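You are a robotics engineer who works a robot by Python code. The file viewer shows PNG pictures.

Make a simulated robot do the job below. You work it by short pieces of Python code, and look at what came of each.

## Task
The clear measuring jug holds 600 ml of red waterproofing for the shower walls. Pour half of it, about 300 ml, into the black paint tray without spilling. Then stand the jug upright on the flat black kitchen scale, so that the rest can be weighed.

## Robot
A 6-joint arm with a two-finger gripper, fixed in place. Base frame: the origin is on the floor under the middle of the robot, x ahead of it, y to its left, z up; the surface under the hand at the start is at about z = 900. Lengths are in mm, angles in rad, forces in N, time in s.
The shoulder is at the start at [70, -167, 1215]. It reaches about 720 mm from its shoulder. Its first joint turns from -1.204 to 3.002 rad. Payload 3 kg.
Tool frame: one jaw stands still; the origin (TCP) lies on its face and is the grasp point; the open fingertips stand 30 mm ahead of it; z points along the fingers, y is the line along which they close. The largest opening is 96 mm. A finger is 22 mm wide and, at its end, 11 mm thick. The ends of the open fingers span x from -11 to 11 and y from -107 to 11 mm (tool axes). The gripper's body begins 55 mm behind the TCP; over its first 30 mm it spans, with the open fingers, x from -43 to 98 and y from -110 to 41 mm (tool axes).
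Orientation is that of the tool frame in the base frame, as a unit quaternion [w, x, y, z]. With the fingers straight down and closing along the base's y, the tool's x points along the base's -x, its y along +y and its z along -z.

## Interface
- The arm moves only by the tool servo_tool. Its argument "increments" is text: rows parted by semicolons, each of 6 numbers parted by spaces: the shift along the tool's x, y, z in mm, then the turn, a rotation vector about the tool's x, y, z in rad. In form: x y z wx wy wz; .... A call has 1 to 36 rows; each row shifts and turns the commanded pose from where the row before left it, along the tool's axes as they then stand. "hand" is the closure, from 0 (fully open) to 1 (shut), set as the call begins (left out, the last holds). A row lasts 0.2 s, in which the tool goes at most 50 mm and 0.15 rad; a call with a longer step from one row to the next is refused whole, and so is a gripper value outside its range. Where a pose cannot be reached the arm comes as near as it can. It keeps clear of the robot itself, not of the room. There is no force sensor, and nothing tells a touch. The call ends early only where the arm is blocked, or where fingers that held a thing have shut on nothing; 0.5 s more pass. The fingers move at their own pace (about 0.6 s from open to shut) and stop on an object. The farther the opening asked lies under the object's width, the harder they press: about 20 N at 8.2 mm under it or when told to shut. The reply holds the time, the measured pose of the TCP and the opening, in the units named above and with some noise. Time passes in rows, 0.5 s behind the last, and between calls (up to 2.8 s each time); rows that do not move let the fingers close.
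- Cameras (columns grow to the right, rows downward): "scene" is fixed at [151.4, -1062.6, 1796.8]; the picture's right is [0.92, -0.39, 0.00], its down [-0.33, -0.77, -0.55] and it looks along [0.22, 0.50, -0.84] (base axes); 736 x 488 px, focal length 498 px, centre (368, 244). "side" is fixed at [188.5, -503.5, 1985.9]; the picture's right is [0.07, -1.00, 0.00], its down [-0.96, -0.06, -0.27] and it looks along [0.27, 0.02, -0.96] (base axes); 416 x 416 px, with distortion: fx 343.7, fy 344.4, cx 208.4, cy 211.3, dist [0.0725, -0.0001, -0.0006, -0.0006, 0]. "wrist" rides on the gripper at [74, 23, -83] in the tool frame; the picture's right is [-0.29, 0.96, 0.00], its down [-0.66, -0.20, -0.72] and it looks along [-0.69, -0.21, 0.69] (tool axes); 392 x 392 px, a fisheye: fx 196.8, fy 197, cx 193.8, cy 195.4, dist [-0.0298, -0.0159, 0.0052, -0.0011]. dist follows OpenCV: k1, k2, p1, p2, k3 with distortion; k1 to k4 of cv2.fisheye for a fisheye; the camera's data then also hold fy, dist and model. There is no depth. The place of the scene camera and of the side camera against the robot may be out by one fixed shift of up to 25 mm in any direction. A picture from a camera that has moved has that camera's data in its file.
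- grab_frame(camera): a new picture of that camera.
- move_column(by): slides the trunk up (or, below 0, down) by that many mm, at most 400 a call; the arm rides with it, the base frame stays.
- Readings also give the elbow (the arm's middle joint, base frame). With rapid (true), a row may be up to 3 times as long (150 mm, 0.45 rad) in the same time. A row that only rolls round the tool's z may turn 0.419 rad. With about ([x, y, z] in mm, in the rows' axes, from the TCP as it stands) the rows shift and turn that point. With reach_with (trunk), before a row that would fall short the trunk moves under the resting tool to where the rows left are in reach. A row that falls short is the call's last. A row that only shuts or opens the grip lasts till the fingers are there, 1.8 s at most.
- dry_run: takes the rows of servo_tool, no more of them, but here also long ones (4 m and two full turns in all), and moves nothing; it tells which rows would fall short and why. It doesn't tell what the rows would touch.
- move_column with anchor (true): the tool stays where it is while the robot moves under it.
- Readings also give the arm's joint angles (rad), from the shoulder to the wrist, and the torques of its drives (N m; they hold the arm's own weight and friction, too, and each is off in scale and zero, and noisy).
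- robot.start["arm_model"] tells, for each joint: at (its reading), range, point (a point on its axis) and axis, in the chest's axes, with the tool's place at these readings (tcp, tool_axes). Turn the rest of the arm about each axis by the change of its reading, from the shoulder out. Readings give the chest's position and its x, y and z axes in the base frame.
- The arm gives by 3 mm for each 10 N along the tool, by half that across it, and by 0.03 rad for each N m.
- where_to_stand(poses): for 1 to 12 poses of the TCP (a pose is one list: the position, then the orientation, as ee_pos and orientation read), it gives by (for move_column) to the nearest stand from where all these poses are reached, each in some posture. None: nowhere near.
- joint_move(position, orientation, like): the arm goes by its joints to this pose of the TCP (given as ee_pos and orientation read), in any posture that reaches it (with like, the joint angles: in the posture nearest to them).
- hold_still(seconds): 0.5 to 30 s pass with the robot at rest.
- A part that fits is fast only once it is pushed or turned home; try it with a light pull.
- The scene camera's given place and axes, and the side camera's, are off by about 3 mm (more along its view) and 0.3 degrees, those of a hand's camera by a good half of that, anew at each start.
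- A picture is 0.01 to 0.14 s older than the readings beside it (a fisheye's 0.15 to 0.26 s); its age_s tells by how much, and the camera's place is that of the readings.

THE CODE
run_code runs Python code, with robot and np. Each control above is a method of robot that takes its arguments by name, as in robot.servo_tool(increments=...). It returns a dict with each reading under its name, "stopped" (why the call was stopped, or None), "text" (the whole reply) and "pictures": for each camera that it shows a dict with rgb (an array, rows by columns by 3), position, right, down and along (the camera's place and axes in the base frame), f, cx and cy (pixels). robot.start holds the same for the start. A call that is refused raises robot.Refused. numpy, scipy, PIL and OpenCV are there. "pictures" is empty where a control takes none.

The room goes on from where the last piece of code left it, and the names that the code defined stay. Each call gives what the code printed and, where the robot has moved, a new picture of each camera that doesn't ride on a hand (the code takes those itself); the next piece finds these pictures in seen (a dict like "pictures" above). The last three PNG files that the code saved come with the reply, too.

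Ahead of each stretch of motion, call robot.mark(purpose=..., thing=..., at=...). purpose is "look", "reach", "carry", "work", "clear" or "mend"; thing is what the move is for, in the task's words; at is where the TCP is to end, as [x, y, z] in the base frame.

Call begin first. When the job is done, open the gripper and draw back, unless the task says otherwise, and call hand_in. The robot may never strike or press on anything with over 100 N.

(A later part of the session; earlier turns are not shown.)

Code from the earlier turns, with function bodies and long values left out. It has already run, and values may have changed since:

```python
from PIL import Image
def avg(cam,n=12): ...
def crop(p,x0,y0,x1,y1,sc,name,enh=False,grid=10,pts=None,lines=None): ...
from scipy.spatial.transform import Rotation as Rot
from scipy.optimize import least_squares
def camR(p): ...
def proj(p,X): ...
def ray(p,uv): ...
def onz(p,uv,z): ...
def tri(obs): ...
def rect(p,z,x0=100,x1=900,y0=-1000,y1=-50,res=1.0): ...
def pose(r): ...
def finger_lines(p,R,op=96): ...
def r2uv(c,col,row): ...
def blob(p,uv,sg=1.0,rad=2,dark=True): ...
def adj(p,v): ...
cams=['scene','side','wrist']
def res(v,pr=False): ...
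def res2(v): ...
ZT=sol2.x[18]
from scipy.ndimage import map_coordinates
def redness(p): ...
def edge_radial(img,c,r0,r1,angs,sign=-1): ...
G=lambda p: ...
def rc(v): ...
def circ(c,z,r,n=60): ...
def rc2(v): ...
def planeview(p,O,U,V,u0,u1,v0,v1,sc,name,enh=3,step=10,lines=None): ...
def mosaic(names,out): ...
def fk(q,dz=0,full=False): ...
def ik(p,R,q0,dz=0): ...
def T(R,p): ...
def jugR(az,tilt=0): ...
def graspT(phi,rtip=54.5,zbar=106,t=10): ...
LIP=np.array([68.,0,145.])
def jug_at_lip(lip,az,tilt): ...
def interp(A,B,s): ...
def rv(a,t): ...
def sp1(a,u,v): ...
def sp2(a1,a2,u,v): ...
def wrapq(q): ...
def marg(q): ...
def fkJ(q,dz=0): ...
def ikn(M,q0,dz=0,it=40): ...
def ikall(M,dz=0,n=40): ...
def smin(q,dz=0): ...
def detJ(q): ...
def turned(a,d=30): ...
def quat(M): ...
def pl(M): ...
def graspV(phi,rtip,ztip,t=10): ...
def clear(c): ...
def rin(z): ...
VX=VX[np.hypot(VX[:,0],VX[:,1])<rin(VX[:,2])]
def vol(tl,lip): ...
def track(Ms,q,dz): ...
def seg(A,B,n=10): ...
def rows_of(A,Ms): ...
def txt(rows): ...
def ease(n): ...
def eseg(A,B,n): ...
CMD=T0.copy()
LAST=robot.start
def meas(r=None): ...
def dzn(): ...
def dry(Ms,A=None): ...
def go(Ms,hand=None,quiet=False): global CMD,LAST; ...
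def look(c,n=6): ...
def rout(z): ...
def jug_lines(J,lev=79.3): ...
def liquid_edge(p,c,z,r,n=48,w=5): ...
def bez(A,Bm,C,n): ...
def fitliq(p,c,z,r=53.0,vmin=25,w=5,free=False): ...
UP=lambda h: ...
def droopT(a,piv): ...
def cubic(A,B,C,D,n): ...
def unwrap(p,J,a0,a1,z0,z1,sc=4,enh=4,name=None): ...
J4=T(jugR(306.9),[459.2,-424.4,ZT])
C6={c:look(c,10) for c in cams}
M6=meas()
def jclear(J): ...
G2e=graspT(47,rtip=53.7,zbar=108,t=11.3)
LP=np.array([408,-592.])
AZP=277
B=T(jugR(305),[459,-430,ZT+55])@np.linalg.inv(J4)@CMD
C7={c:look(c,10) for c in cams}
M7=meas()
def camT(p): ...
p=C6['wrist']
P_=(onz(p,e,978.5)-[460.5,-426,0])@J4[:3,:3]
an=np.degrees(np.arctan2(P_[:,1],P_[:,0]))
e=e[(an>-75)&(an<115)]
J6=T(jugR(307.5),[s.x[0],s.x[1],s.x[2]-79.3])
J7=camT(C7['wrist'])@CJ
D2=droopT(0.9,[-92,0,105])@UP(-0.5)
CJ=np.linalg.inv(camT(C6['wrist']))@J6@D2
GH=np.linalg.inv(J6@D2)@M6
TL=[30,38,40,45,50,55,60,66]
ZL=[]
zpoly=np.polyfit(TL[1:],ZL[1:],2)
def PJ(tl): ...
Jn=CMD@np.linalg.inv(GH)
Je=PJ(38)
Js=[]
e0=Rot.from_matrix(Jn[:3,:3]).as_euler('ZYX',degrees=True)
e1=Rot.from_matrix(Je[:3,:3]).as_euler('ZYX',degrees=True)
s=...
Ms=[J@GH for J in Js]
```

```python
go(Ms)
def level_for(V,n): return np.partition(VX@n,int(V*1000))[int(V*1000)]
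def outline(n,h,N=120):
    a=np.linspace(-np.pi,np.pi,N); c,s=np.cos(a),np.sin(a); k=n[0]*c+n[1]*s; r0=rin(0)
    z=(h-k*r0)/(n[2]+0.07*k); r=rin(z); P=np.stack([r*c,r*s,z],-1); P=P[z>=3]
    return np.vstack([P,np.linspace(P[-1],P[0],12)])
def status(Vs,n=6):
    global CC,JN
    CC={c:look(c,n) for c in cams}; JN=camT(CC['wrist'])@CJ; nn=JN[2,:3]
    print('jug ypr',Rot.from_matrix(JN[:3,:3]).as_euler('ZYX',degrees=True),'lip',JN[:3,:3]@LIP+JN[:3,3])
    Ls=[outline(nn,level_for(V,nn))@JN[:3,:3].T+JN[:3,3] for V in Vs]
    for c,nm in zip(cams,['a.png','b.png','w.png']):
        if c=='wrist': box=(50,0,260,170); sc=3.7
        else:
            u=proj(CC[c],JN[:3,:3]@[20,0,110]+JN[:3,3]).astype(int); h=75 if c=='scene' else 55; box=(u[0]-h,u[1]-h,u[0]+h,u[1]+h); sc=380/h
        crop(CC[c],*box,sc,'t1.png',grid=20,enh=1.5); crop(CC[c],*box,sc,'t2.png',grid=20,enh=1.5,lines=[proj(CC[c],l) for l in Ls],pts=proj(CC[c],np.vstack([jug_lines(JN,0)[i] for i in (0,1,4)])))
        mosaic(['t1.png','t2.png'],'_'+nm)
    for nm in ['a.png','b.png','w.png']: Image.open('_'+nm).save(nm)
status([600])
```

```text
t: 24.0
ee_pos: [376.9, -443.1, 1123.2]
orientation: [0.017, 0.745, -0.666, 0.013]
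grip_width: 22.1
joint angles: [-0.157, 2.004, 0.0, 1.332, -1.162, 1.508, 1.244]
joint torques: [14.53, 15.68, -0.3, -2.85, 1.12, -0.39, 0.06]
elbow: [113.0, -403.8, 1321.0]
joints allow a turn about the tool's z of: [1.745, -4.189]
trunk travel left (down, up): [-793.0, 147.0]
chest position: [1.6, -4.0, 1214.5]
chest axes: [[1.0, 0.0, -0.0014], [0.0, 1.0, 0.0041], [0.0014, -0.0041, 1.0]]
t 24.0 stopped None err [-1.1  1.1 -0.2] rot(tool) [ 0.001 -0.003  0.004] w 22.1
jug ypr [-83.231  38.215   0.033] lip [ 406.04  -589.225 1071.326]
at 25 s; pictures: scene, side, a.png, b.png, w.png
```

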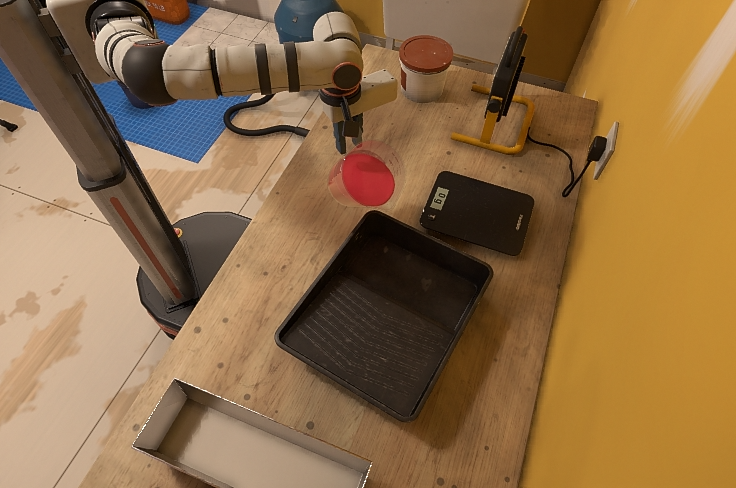

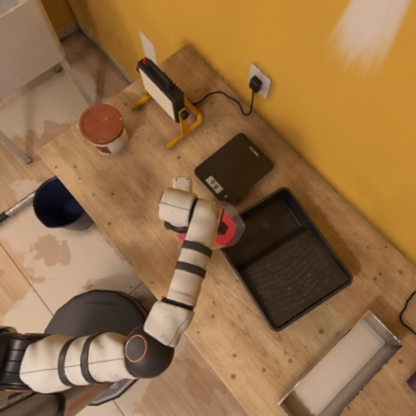

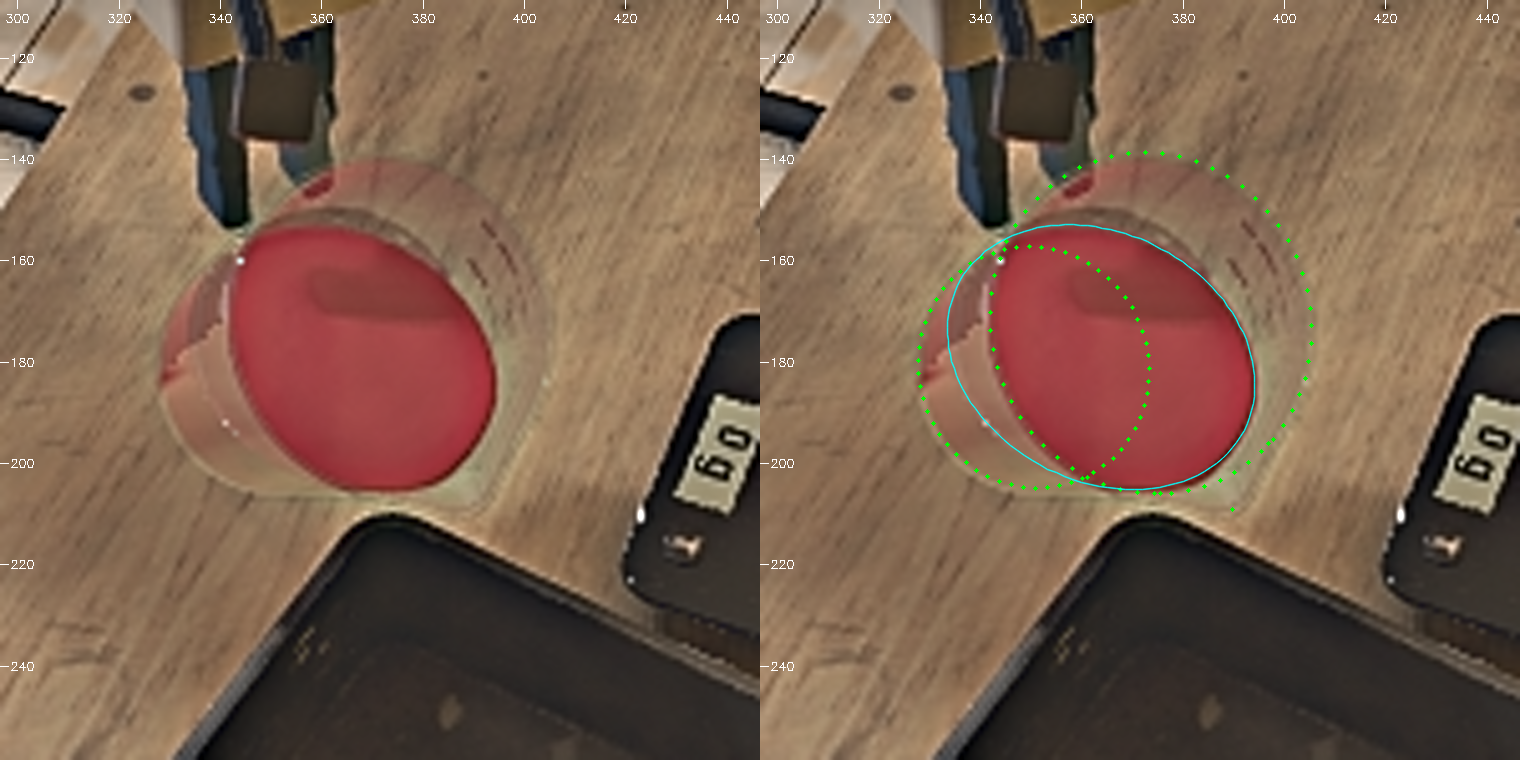

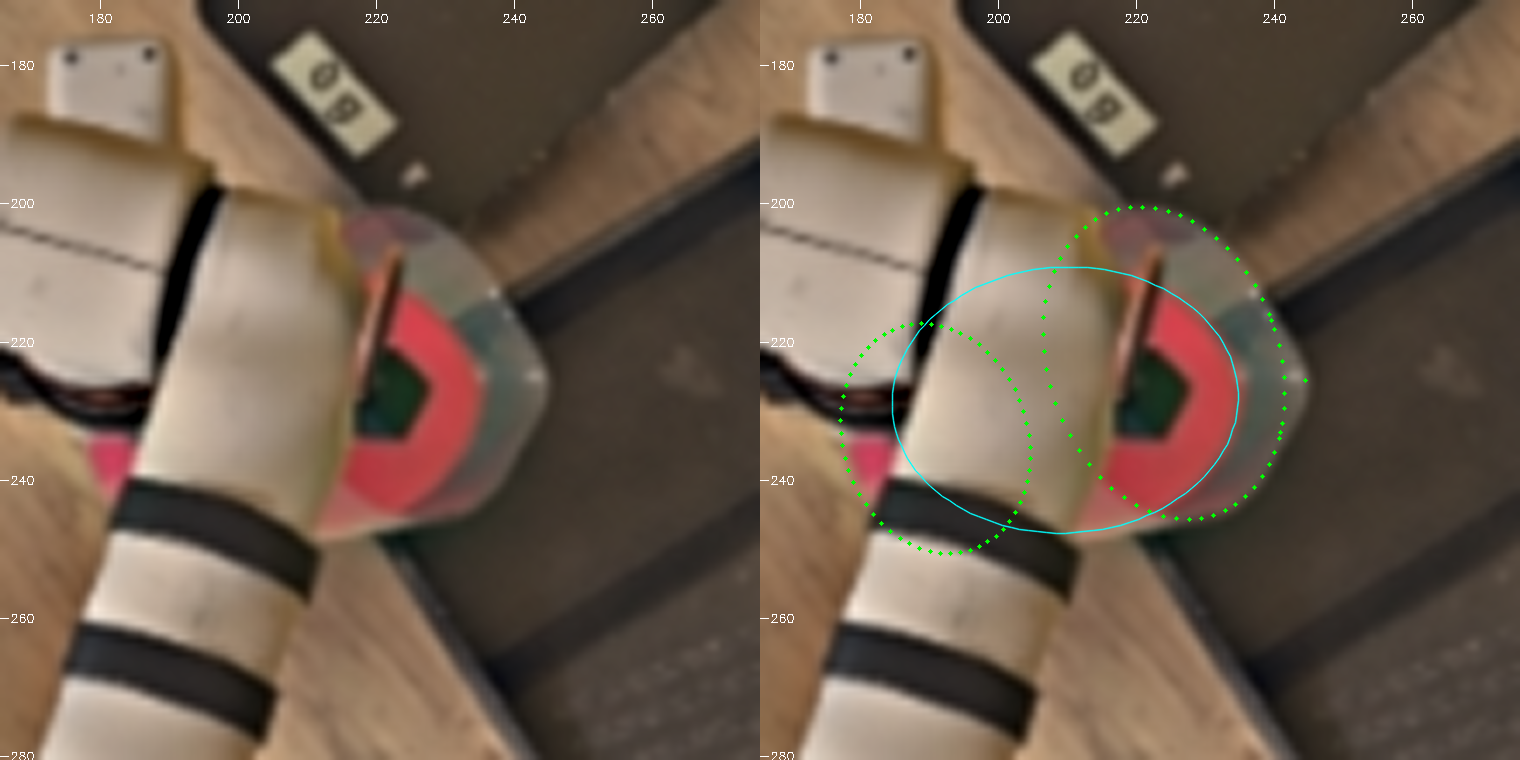

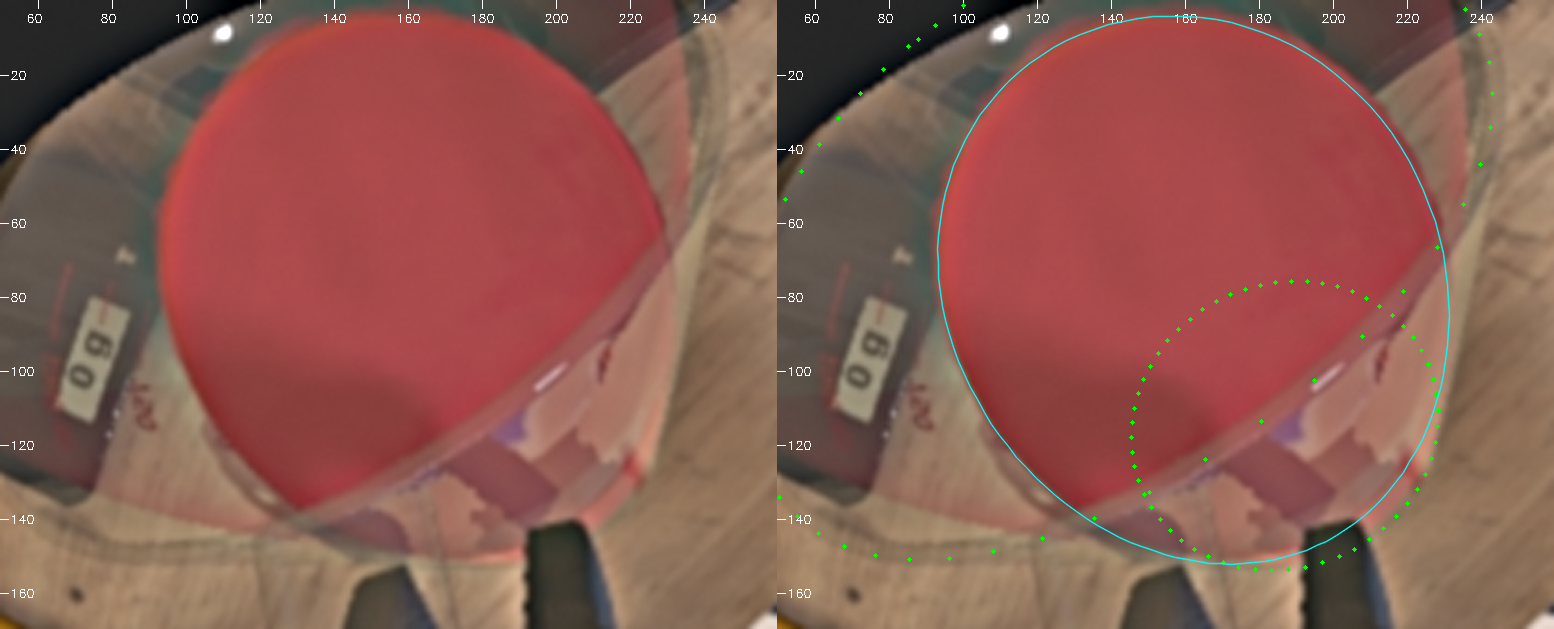

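```python
def measvol(V0,span=7,pr=True):
    nn=JN[2,:3]; h0=level_for(V0,nn); H=np.sort(VX@nn); out={}
    for c,angs in [('wrist',list(range(-65,-30,5))+list(range(35,115,5))),('scene',list(range(35,150,5)))]:
        p=CC[c]; a3=np.asarray(p['rgb'],float); img=a3[...,0]-a3[...,1]*1.3; hs=[]
        for a in angs:
            cs,sn=np.cos(np.radians(a)),np.sin(np.radians(a)); k=nn[0]*cs+nn[1]*sn; h=h0+np.arange(-span,span,.1)
            z=(h-k*rin(0))/(nn[2]+.07*k)
            if z[len(z)//2]<8: continue
            P=np.stack([rin(z)*cs,rin(z)*sn,z],-1); uv=proj(p,P@JN[:3,:3].T+JN[:3,3])
            v=map_coordinates(img,[uv[:,1],uv[:,0]],order=3,mode='nearest'); hs.append((a,h[np.gradient(v).argmin()]))
        hs=np.array(hs); Vv=np.searchsorted(H,hs[:,1])/1000; out[c]=np.median(Vv)
        if pr: print(c,round(out[c]),dict(zip(hs[:,0].astype(int).tolist(),Vv.round().astype(int).tolist())))
    return out
measvol(600); C8=CC; J8=JN
robot.mark(purpose='work',thing='pour half of the red waterproofing into the black paint tray',at=(PJ(59)@GH)[:3,3].round(1).tolist())
n=24; s=np.linspace(0,1,n+1)[1:]; tls=38+14*(0.6*(1-(1-s)**2)+0.4*s)
go([PJ(t)@GH for t in tls])
status([440,500,560])
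```

```text
wrist 608 {-65: 638, -60: 632, -55: 627, -50: 632, -45: 625, -40: 625, -35: 621, 35: 599, 40: 610, 45: 607, 50: 608, 55: 610, 60: 604, 65: 609, 70: 602, 75: 604, 80: 606, 85: 604, 90: 604, 95: 627, 100: 598, 105: 590, 110: 606}
scene 608 {35: 616, 40: 627, 45: 618, 50: 616, 55: 618, 60: 607, 65: 610, 70: 610, 75: 609, 80: 604, 85: 610, 90: 603, 95: 617, 100: 669, 105: 608, 110: 599, 115: 601, 120: 604, 125: 599, 130: 595, 135: 591, 140: 594, 145: 579}
t: 30.4
ee_pos: [379.8, -460.4, 1118.7]
orientation: [-0.06, 0.745, -0.66, -0.077]
grip_width: 22.1
joint angles: [-0.353, 2.014, 0.0, 1.056, -0.866, 1.581, 0.981]
joint torques: [14.28, 15.82, -0.48, -3.65, 2.12, 0.0, -0.07]
elbow: [137.1, -403.2, 1313.3]
joints allow a turn about the tool's z of: [1.92, -3.84]
trunk travel left (down, up): [-793.0, 147.0]
chest position: [1.6, -4.1, 1214.5]
chest axes: [[1.0, 0.0, -0.0015], [0.0, 1.0, 0.0042], [0.0015, -0.0042, 1.0]]
t 30.4 stopped None err [-0.3  0.7 -0.3] rot(tool) [-0.003  0.004 -0.003] w 22.1
jug ypr [-82.877  52.047  -0.072] lip [ 405.488 -588.553 1034.962]
at 31 s; pictures: scene, side, a.png, b.png, w.png
```

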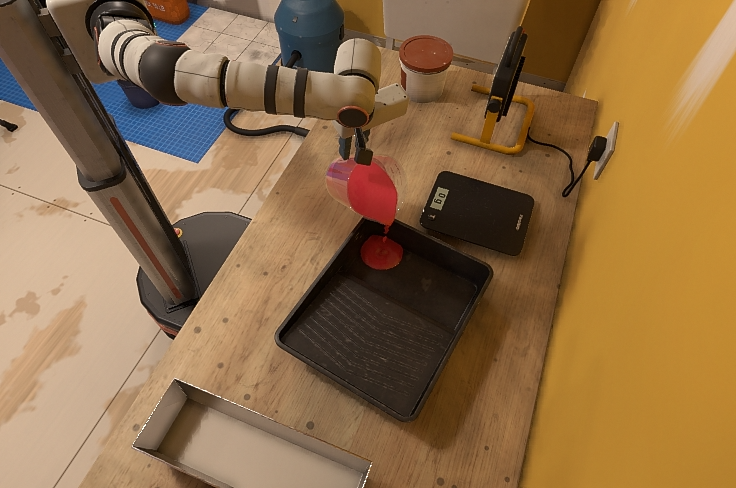

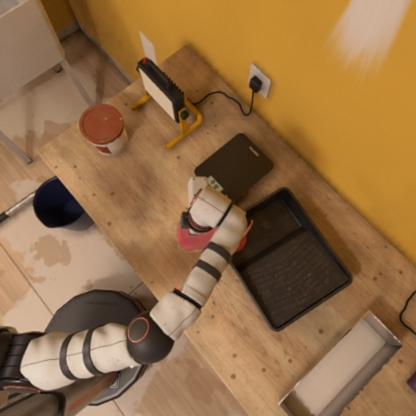

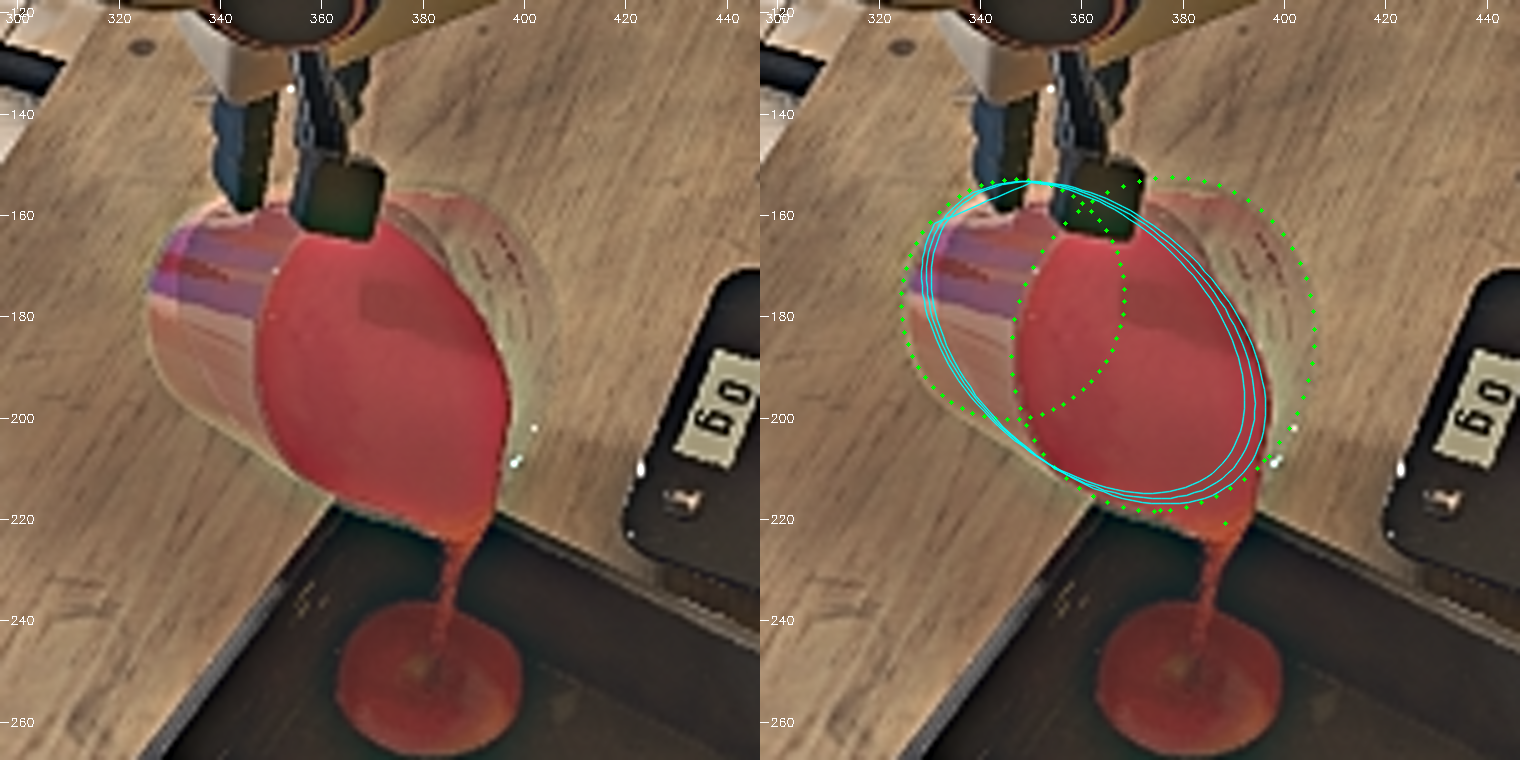

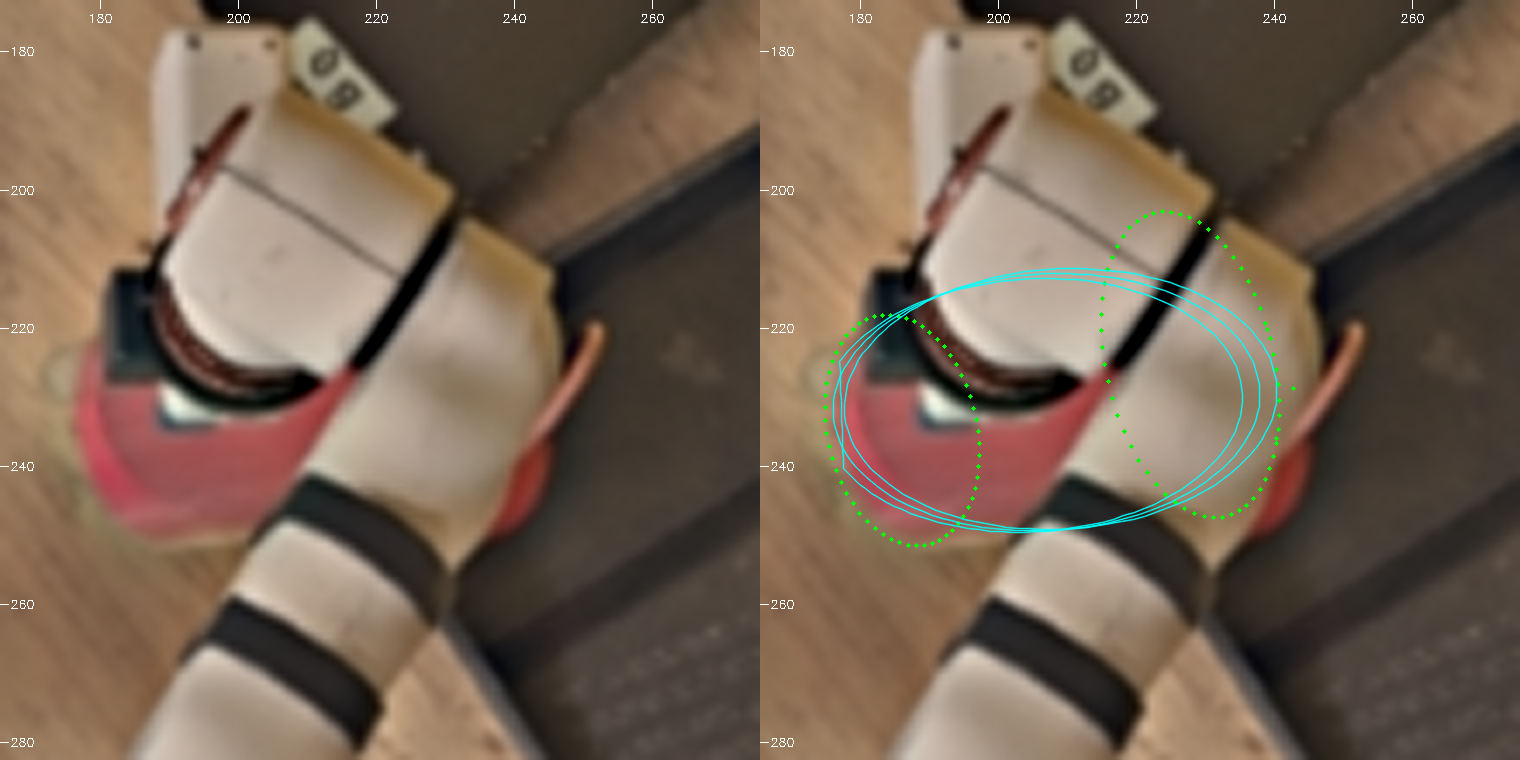

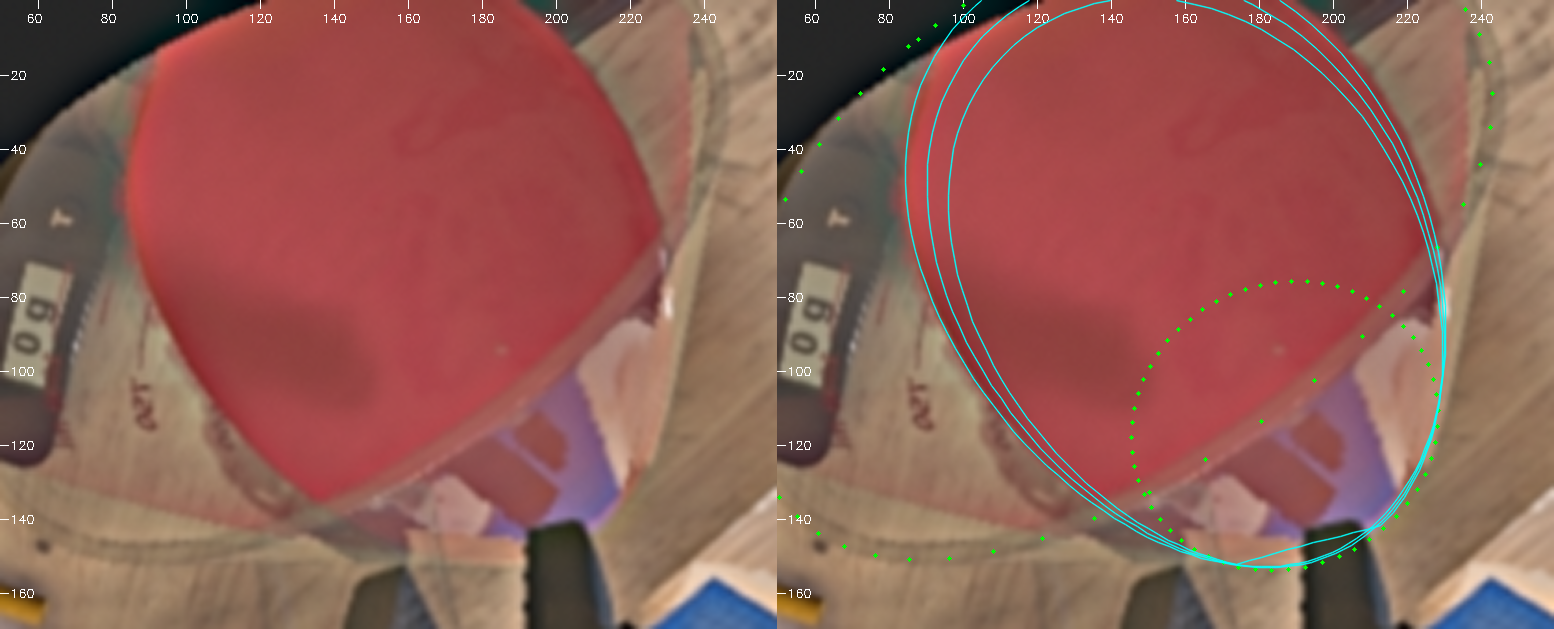

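```python
print(measvol(555))
def quick(V0,span=8,pr=False):
    global CC,JN
    CC={c:look(c,1) for c in ['scene','wrist']}; JN=camT(CC['wrist'])@CJ
    o=measvol(V0,span,pr); tl=Rot.from_matrix(JN[:3,:3]).as_euler('ZYX',degrees=True)[1]
    print('  t',LAST['t'],'tilt',round(tl,2),o); VL.append((LAST['t'],tl,o['wrist'],o['scene'])); return o['wrist']
VL=[]
V=quick(540)
for a,b in [(52,55),(55,58)]:
    go([PJ(t)@GH for t in np.linspace(a,b,11)[1:]],quiet=True); V=quick(V-35)
status([300,V],n=2); measvol(V)
```

```text
wrist 563 {-65: 603, -60: 613, -55: 630, -50: 593, -45: 461, -40: 480, -35: 473, 35: 551, 40: 554, 45: 562, 50: 571, 55: 579, 60: 569, 65: 572, 70: 562, 75: 563, 80: 563, 85: 558, 90: 585, 95: 555, 100: 558, 105: 568, 110: 552}
scene 583 {35: 593, 40: 599, 45: 600, 50: 596, 55: 599, 60: 576, 65: 585, 70: 596, 75: 583, 80: 578, 85: 578, 90: 611, 95: 554, 100: 566, 105: 547, 110: 561, 115: 631, 120: 649, 125: 565, 130: 538, 135: 652, 140: 458, 145: 537}
{'wrist': np.float64(563.482), 'scene': np.float64(583.132)}
  t 30.4 tilt 52.03 {'wrist': np.float64(546.974), 'scene': np.float64(559.728)}
t 36.9 stopped None err [-0.6 -0.4  0.8] rot(tool) [-0.001  0.001 -0.002] w 22.1
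  t 36.9 tilt 55.25 {'wrist': np.float64(522.303), 'scene': np.float64(514.878)}
t 39.5 stopped None err [-1.5 -0.1  1.6] rot(tool) [-0.002  0.002  0.006] w 22.1
  t 39.5 tilt 58.02 {'wrist': np.float64(465.056), 'scene': np.float64(469.4425)}
jug ypr [-83.641  58.007  -0.531] lip [ 404.597 -590.78  1021.248]
wrist 461 {-65: 498, -60: 496, -55: 493, -50: 471, -45: 449, -40: 419, -35: 373, 35: 434, 40: 450, 45: 443, 50: 459, 55: 514, 60: 461, 65: 453, 70: 461, 75: 446, 80: 467, 85: 447, 90: 461, 95: 467, 100: 478, 105: 447, 110: 490}
scene 463 {35: 452, 40: 464, 45: 471, 50: 465, 55: 464, 60: 475, 65: 462, 70: 450, 75: 447, 80: 453, 85: 462, 90: 467, 95: 493, 100: 508, 105: 432, 110: 449, 115: 549, 120: 391, 125: 421, 130: 525}
at 40 s; pictures: scene, side, a.png, b.png, w.png
```

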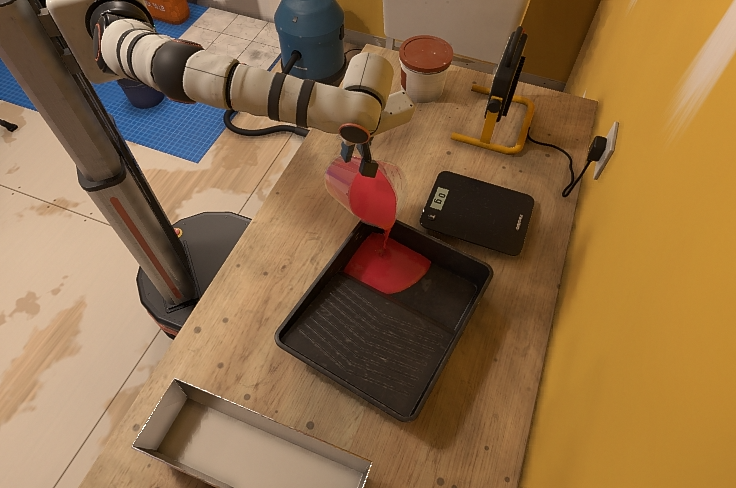

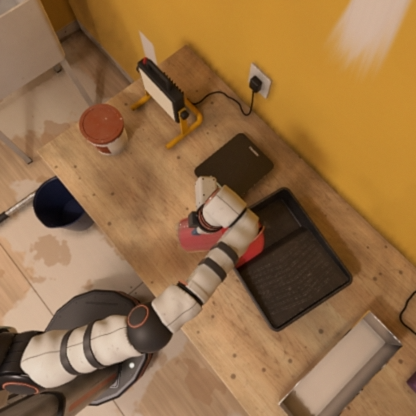

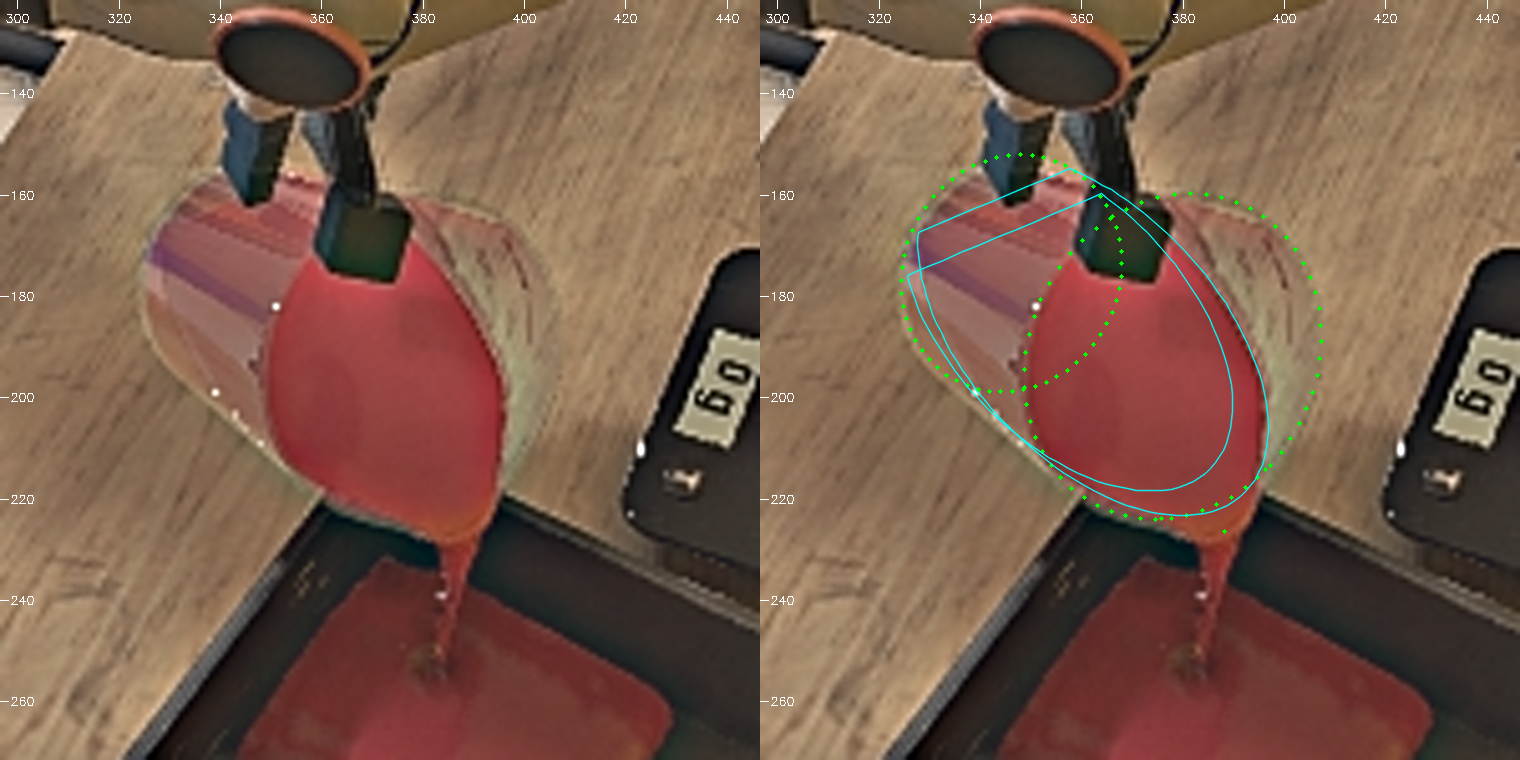

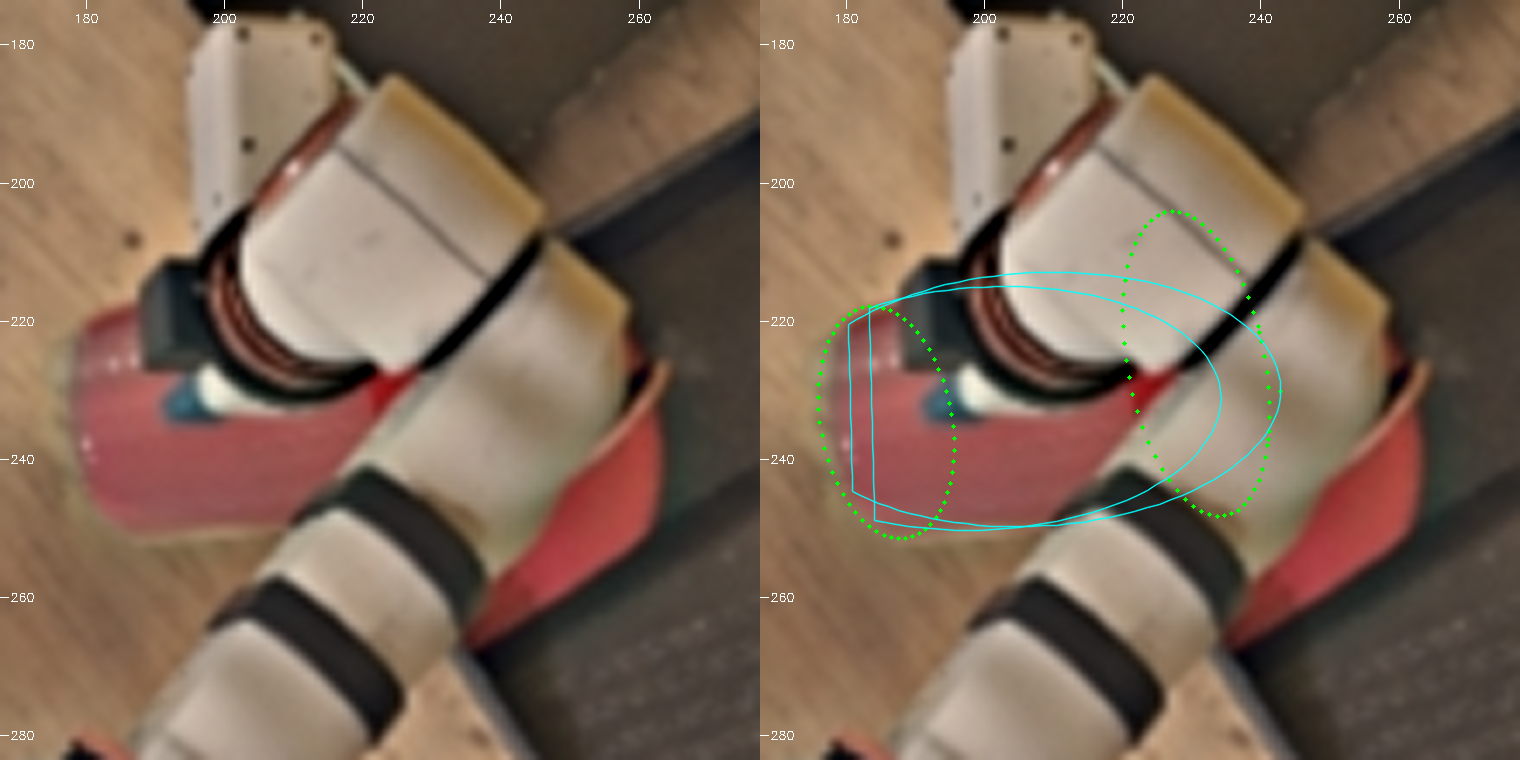

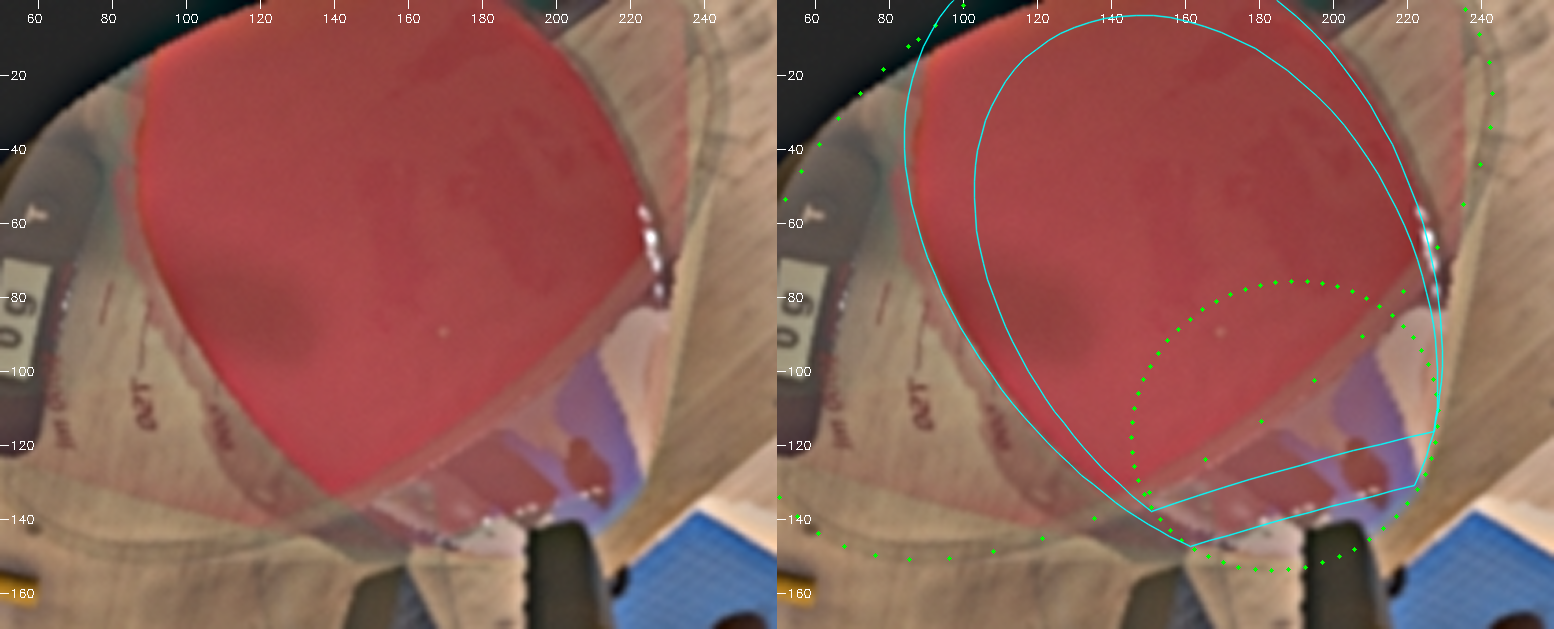

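```python
from scipy.ndimage import gaussian_filter1d
VS=VX[::5]
def prof(p,J,angs,hs):
    nn=J[2,:3]; a3=np.asarray(p['rgb'],float); out=[]
    for a in angs:
        cs,sn=np.cos(np.radians(a)),np.sin(np.radians(a)); k=nn[0]*cs+nn[1]*sn; z=(hs-k*rin(0))/(nn[2]+.07*k)
        P=np.stack([rin(z)*cs,rin(z)*sn,z],-1); uv=proj(p,P@J[:3,:3].T+J[:3,3])
        out.append([map_coordinates(a3[...,i],[uv[:,1],uv[:,0]],order=1,mode='nearest') for i in range(3)])
    return np.mean(out,0)
def mv(C,J,V0,span=10):
    nn=J[2,:3]; H=np.sort(VS@nn); h0=H[int(V0*200)]; hs=h0+np.arange(-span,span,.1); o=[]
    for c,angs in [('wrist',np.arange(45,95,1.)),('scene',np.arange(45,90,1.))]:
        P=prof(C[c],J,angs,hs)
        for f in (P[0]-1.3*P[1],-P[1]):
            g=gaussian_filter1d(f,7,order=1,mode='nearest'); o.append(np.searchsorted(H,hs[g.argmin()])/200)
    return np.array(o).round()
print(mv(C7,camT(C7['wrist'])@CJ,600),mv(C8,J8,600),mv(CC,JN,450))
CC={c:look(c,2) for c in ['scene','wrist']}; JN=camT(CC['wrist'])@CJ; print(mv(CC,JN,420))
```

```text
[607. 601. 612. 611.] [607. 600. 611. 612.] [456. 457. 466. 465.]
[417. 420. 427. 429.]
at 43 s; pictures: none, as the robot has not moved
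```

```python
def quick(V0):
    global CC,JN
    CC={c:look(c,2) for c in ['scene','wrist']}; JN=camT(CC['wrist'])@CJ
    o=mv(CC,JN,V0,8); V=float(np.median(o-[3,3,10,10])); tl=Rot.from_matrix(JN[:3,:3]).as_euler('ZYX',degrees=True)[1]
    print('  t',LAST['t'],'tilt',round(tl,2),o,V); return V
def hold(s):
    global LAST
    LAST=robot.hold_still(seconds=s)
go([PJ(t)@GH for t in np.linspace(58,62,11)[1:]],quiet=True); V=quick(370); tl=62
if V>340:
    go([PJ(t)@GH for t in np.linspace(62,63.7,8)[1:]],quiet=True); V=quick(V-25); tl=63.7
for i in range(12):
    if V<=310: break
    hold(float(np.clip((V-308)/14,0.5,2))); V=quick(V-8)
n=14; s=np.linspace(0,1,n+1)[1:]; tls=tl-(tl-38)*(0.5*(s*s*(3-2*s))+0.5*(1-(1-s)**2))
go([PJ(t)@GH for t in tls]); V=quick(300)
hold(1.5); status([300],n=4); print(mv(CC,JN,300))
```

```text
t 48.2 stopped None err [-0.4 -0.5 -0.6] rot(tool) [ 0.003 -0.001  0.001] w 22.1
  t 48.2 tilt 62.23 [370. 373. 391. 391.] 375.5
t 50.0 stopped None err [-1.   0.1 -0.1] rot(tool) [ 0.002  0.005 -0.001] w 22.1
  t 50.0 tilt 63.63 [334. 335. 317. 317.] 319.0
  t 51.0 tilt 63.61 [325. 326. 306. 306.] 309.0
t: 54.2
ee_pos: [377.5, -443.1, 1122.8]
orientation: [0.017, 0.746, -0.666, 0.014]
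grip_width: 22.1
joint angles: [-0.148, 1.995, 0.0, 1.333, -1.171, 1.513, 1.244]
joint torques: [11.7, 14.41, -0.49, -2.96, 1.21, -0.16, -0.08]
elbow: [112.2, -404.3, 1317.8]
joints allow a turn about the tool's z of: [1.745, -4.189]
trunk travel left (down, up): [-793.0, 147.0]
chest position: [0.9, -4.2, 1215.2]
chest axes: [[1.0, 0.0, -0.001], [0.0, 1.0, 0.0035], [0.001, -0.0035, 1.0]]
t 54.2 stopped None err [-0.5  1.1 -0.6] rot(tool) [ 0.002 -0.001  0.003] w 22.1
  t 54.2 tilt 38.36 [327. 329. 354. 355.] 335.0
jug ypr [-83.208  38.392   0.044] lip [ 403.783 -589.466 1070.764]
[341. 341. 357. 358.]
at 56 s; pictures: scene, side, a.png, b.png, w.png
```

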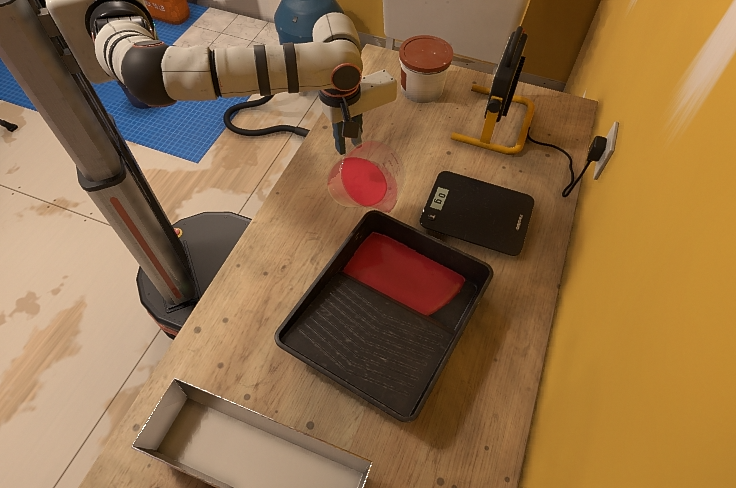

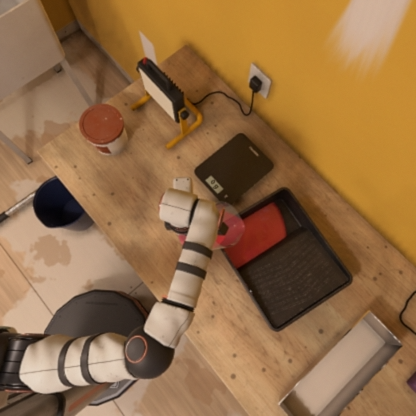

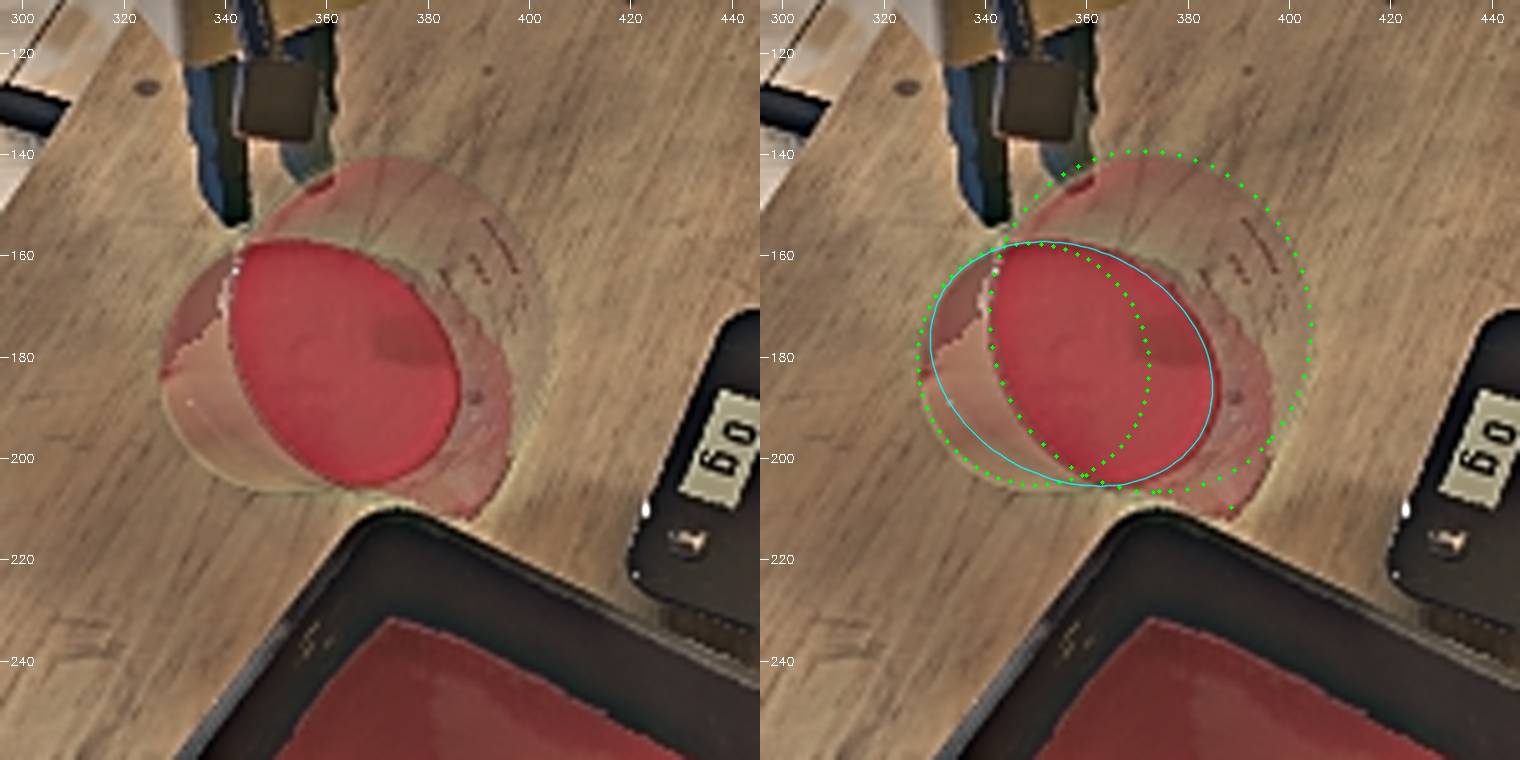

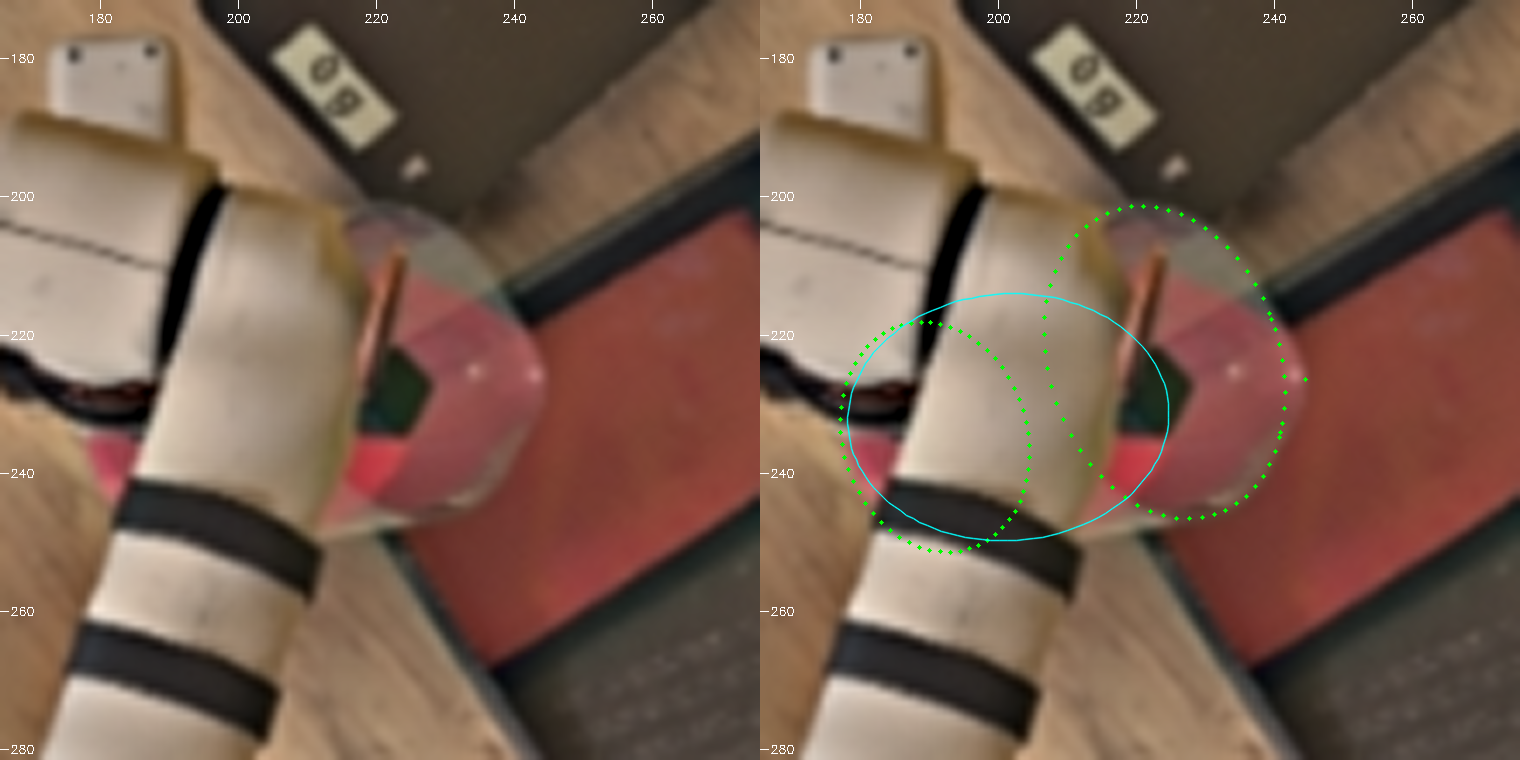

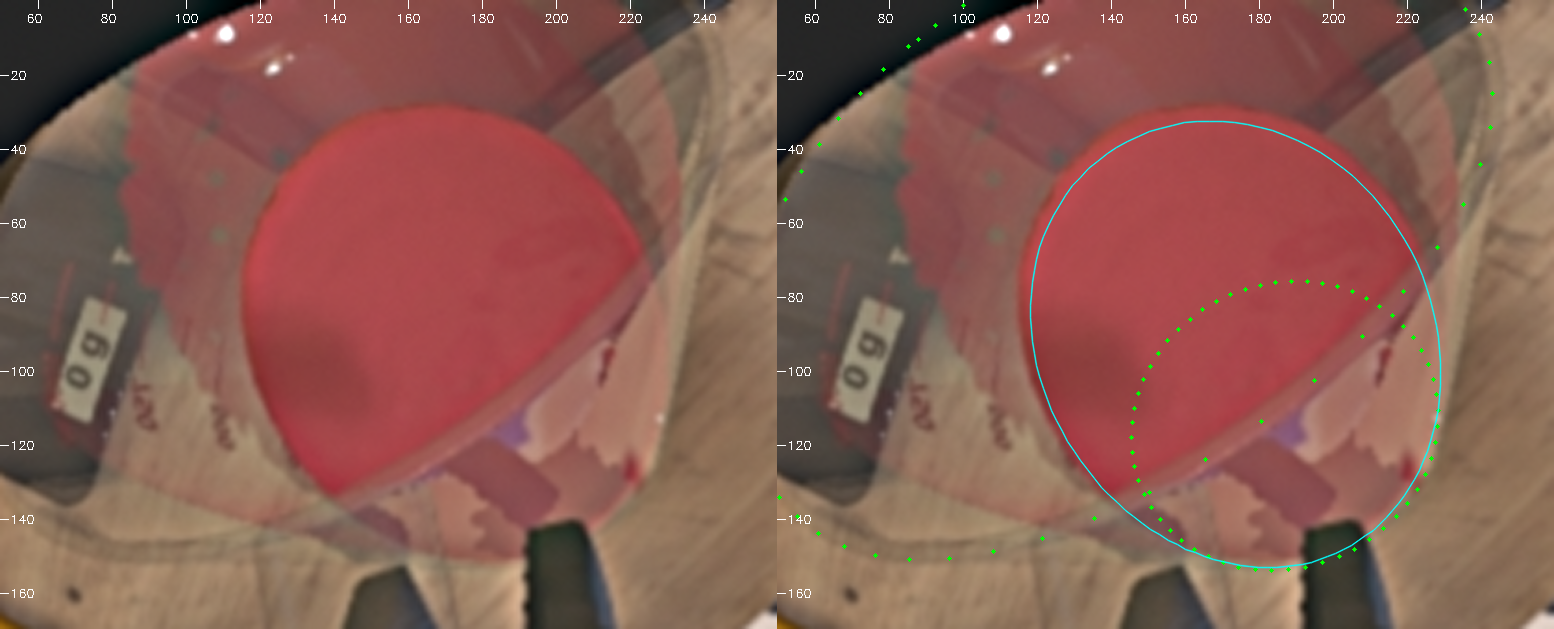

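```python
C9={c:look(c,12) for c in cams}; J9=camT(C9['wrist'])@CJ; print(mv(C9,J9,330),Rot.from_matrix(J9[:3,:3]).as_euler('ZYX',degrees=True),J9[:3,3],J8[:3,3])
Image.fromarray(np.vstack([unwrap(C8['wrist'],J8,-80,140,20,130,sc=5,enh=3),unwrap(C9['wrist'],J9,-80,140,20,130,sc=5,enh=3)])).save('a.png')
Image.fromarray(np.vstack([unwrap(C8['scene'],J8,-20,200,20,150,sc=4,enh=3),unwrap(C9['scene'],J8,-20,200,20,150,sc=4,enh=3)])).save('b.png')
def edgez(p,J,V0,angs,span=8):
    nn=J[2,:3]; H=np.sort(VS@nn); hs=H[int(V0*200)]+np.arange(-span,span,.1); out=[]
    for a in angs:
        P=prof(p,J,np.arange(a-5,a+5.1),hs); h=hs[gaussian_filter1d(P[0]-1.5*P[1],7,order=1,mode='nearest').argmin()]; out.append(round(np.searchsorted(H,h)/200))
    return dict(zip(angs,out))
A_=list(range(-60,121,15))
print(edgez(C8['wrist'],J8,600,A_)); print(edgez(C9['wrist'],J9,335,A_))
A_=list(range(0,181,15))
print(edgez(C8['scene'],J8,600,A_)); print(edgez(C9['scene'],J8,335,A_))
```

```text
[340. 341. 358. 359.] [-83.208  38.392   0.044] [ 386.941 -447.111  999.347] [ 389.252 -447.086  999.466]
{-60: 633, -45: 626, -30: 618, -15: 616, 0: 611, 15: 605, 30: 599, 45: 608, 60: 607, 75: 604, 90: 605, 105: 600, 120: 612}
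{-60: 373, -45: 363, -30: 352, -15: 346, 0: 351, 15: 342, 30: 337, 45: 342, 60: 341, 75: 340, 90: 338, 105: 332, 120: 342}
{0: 677, 15: 638, 30: 618, 45: 620, 60: 614, 75: 607, 90: 608, 105: 606, 120: 602, 135: 594, 150: 571, 165: 586, 180: 668}
{0: 400, 15: 368, 30: 339, 45: 332, 60: 318, 75: 314, 90: 308, 105: 304, 120: 318, 135: 301, 150: 309, 165: 273, 180: 267}
at 56 s; pictures: a.png, b.png
```

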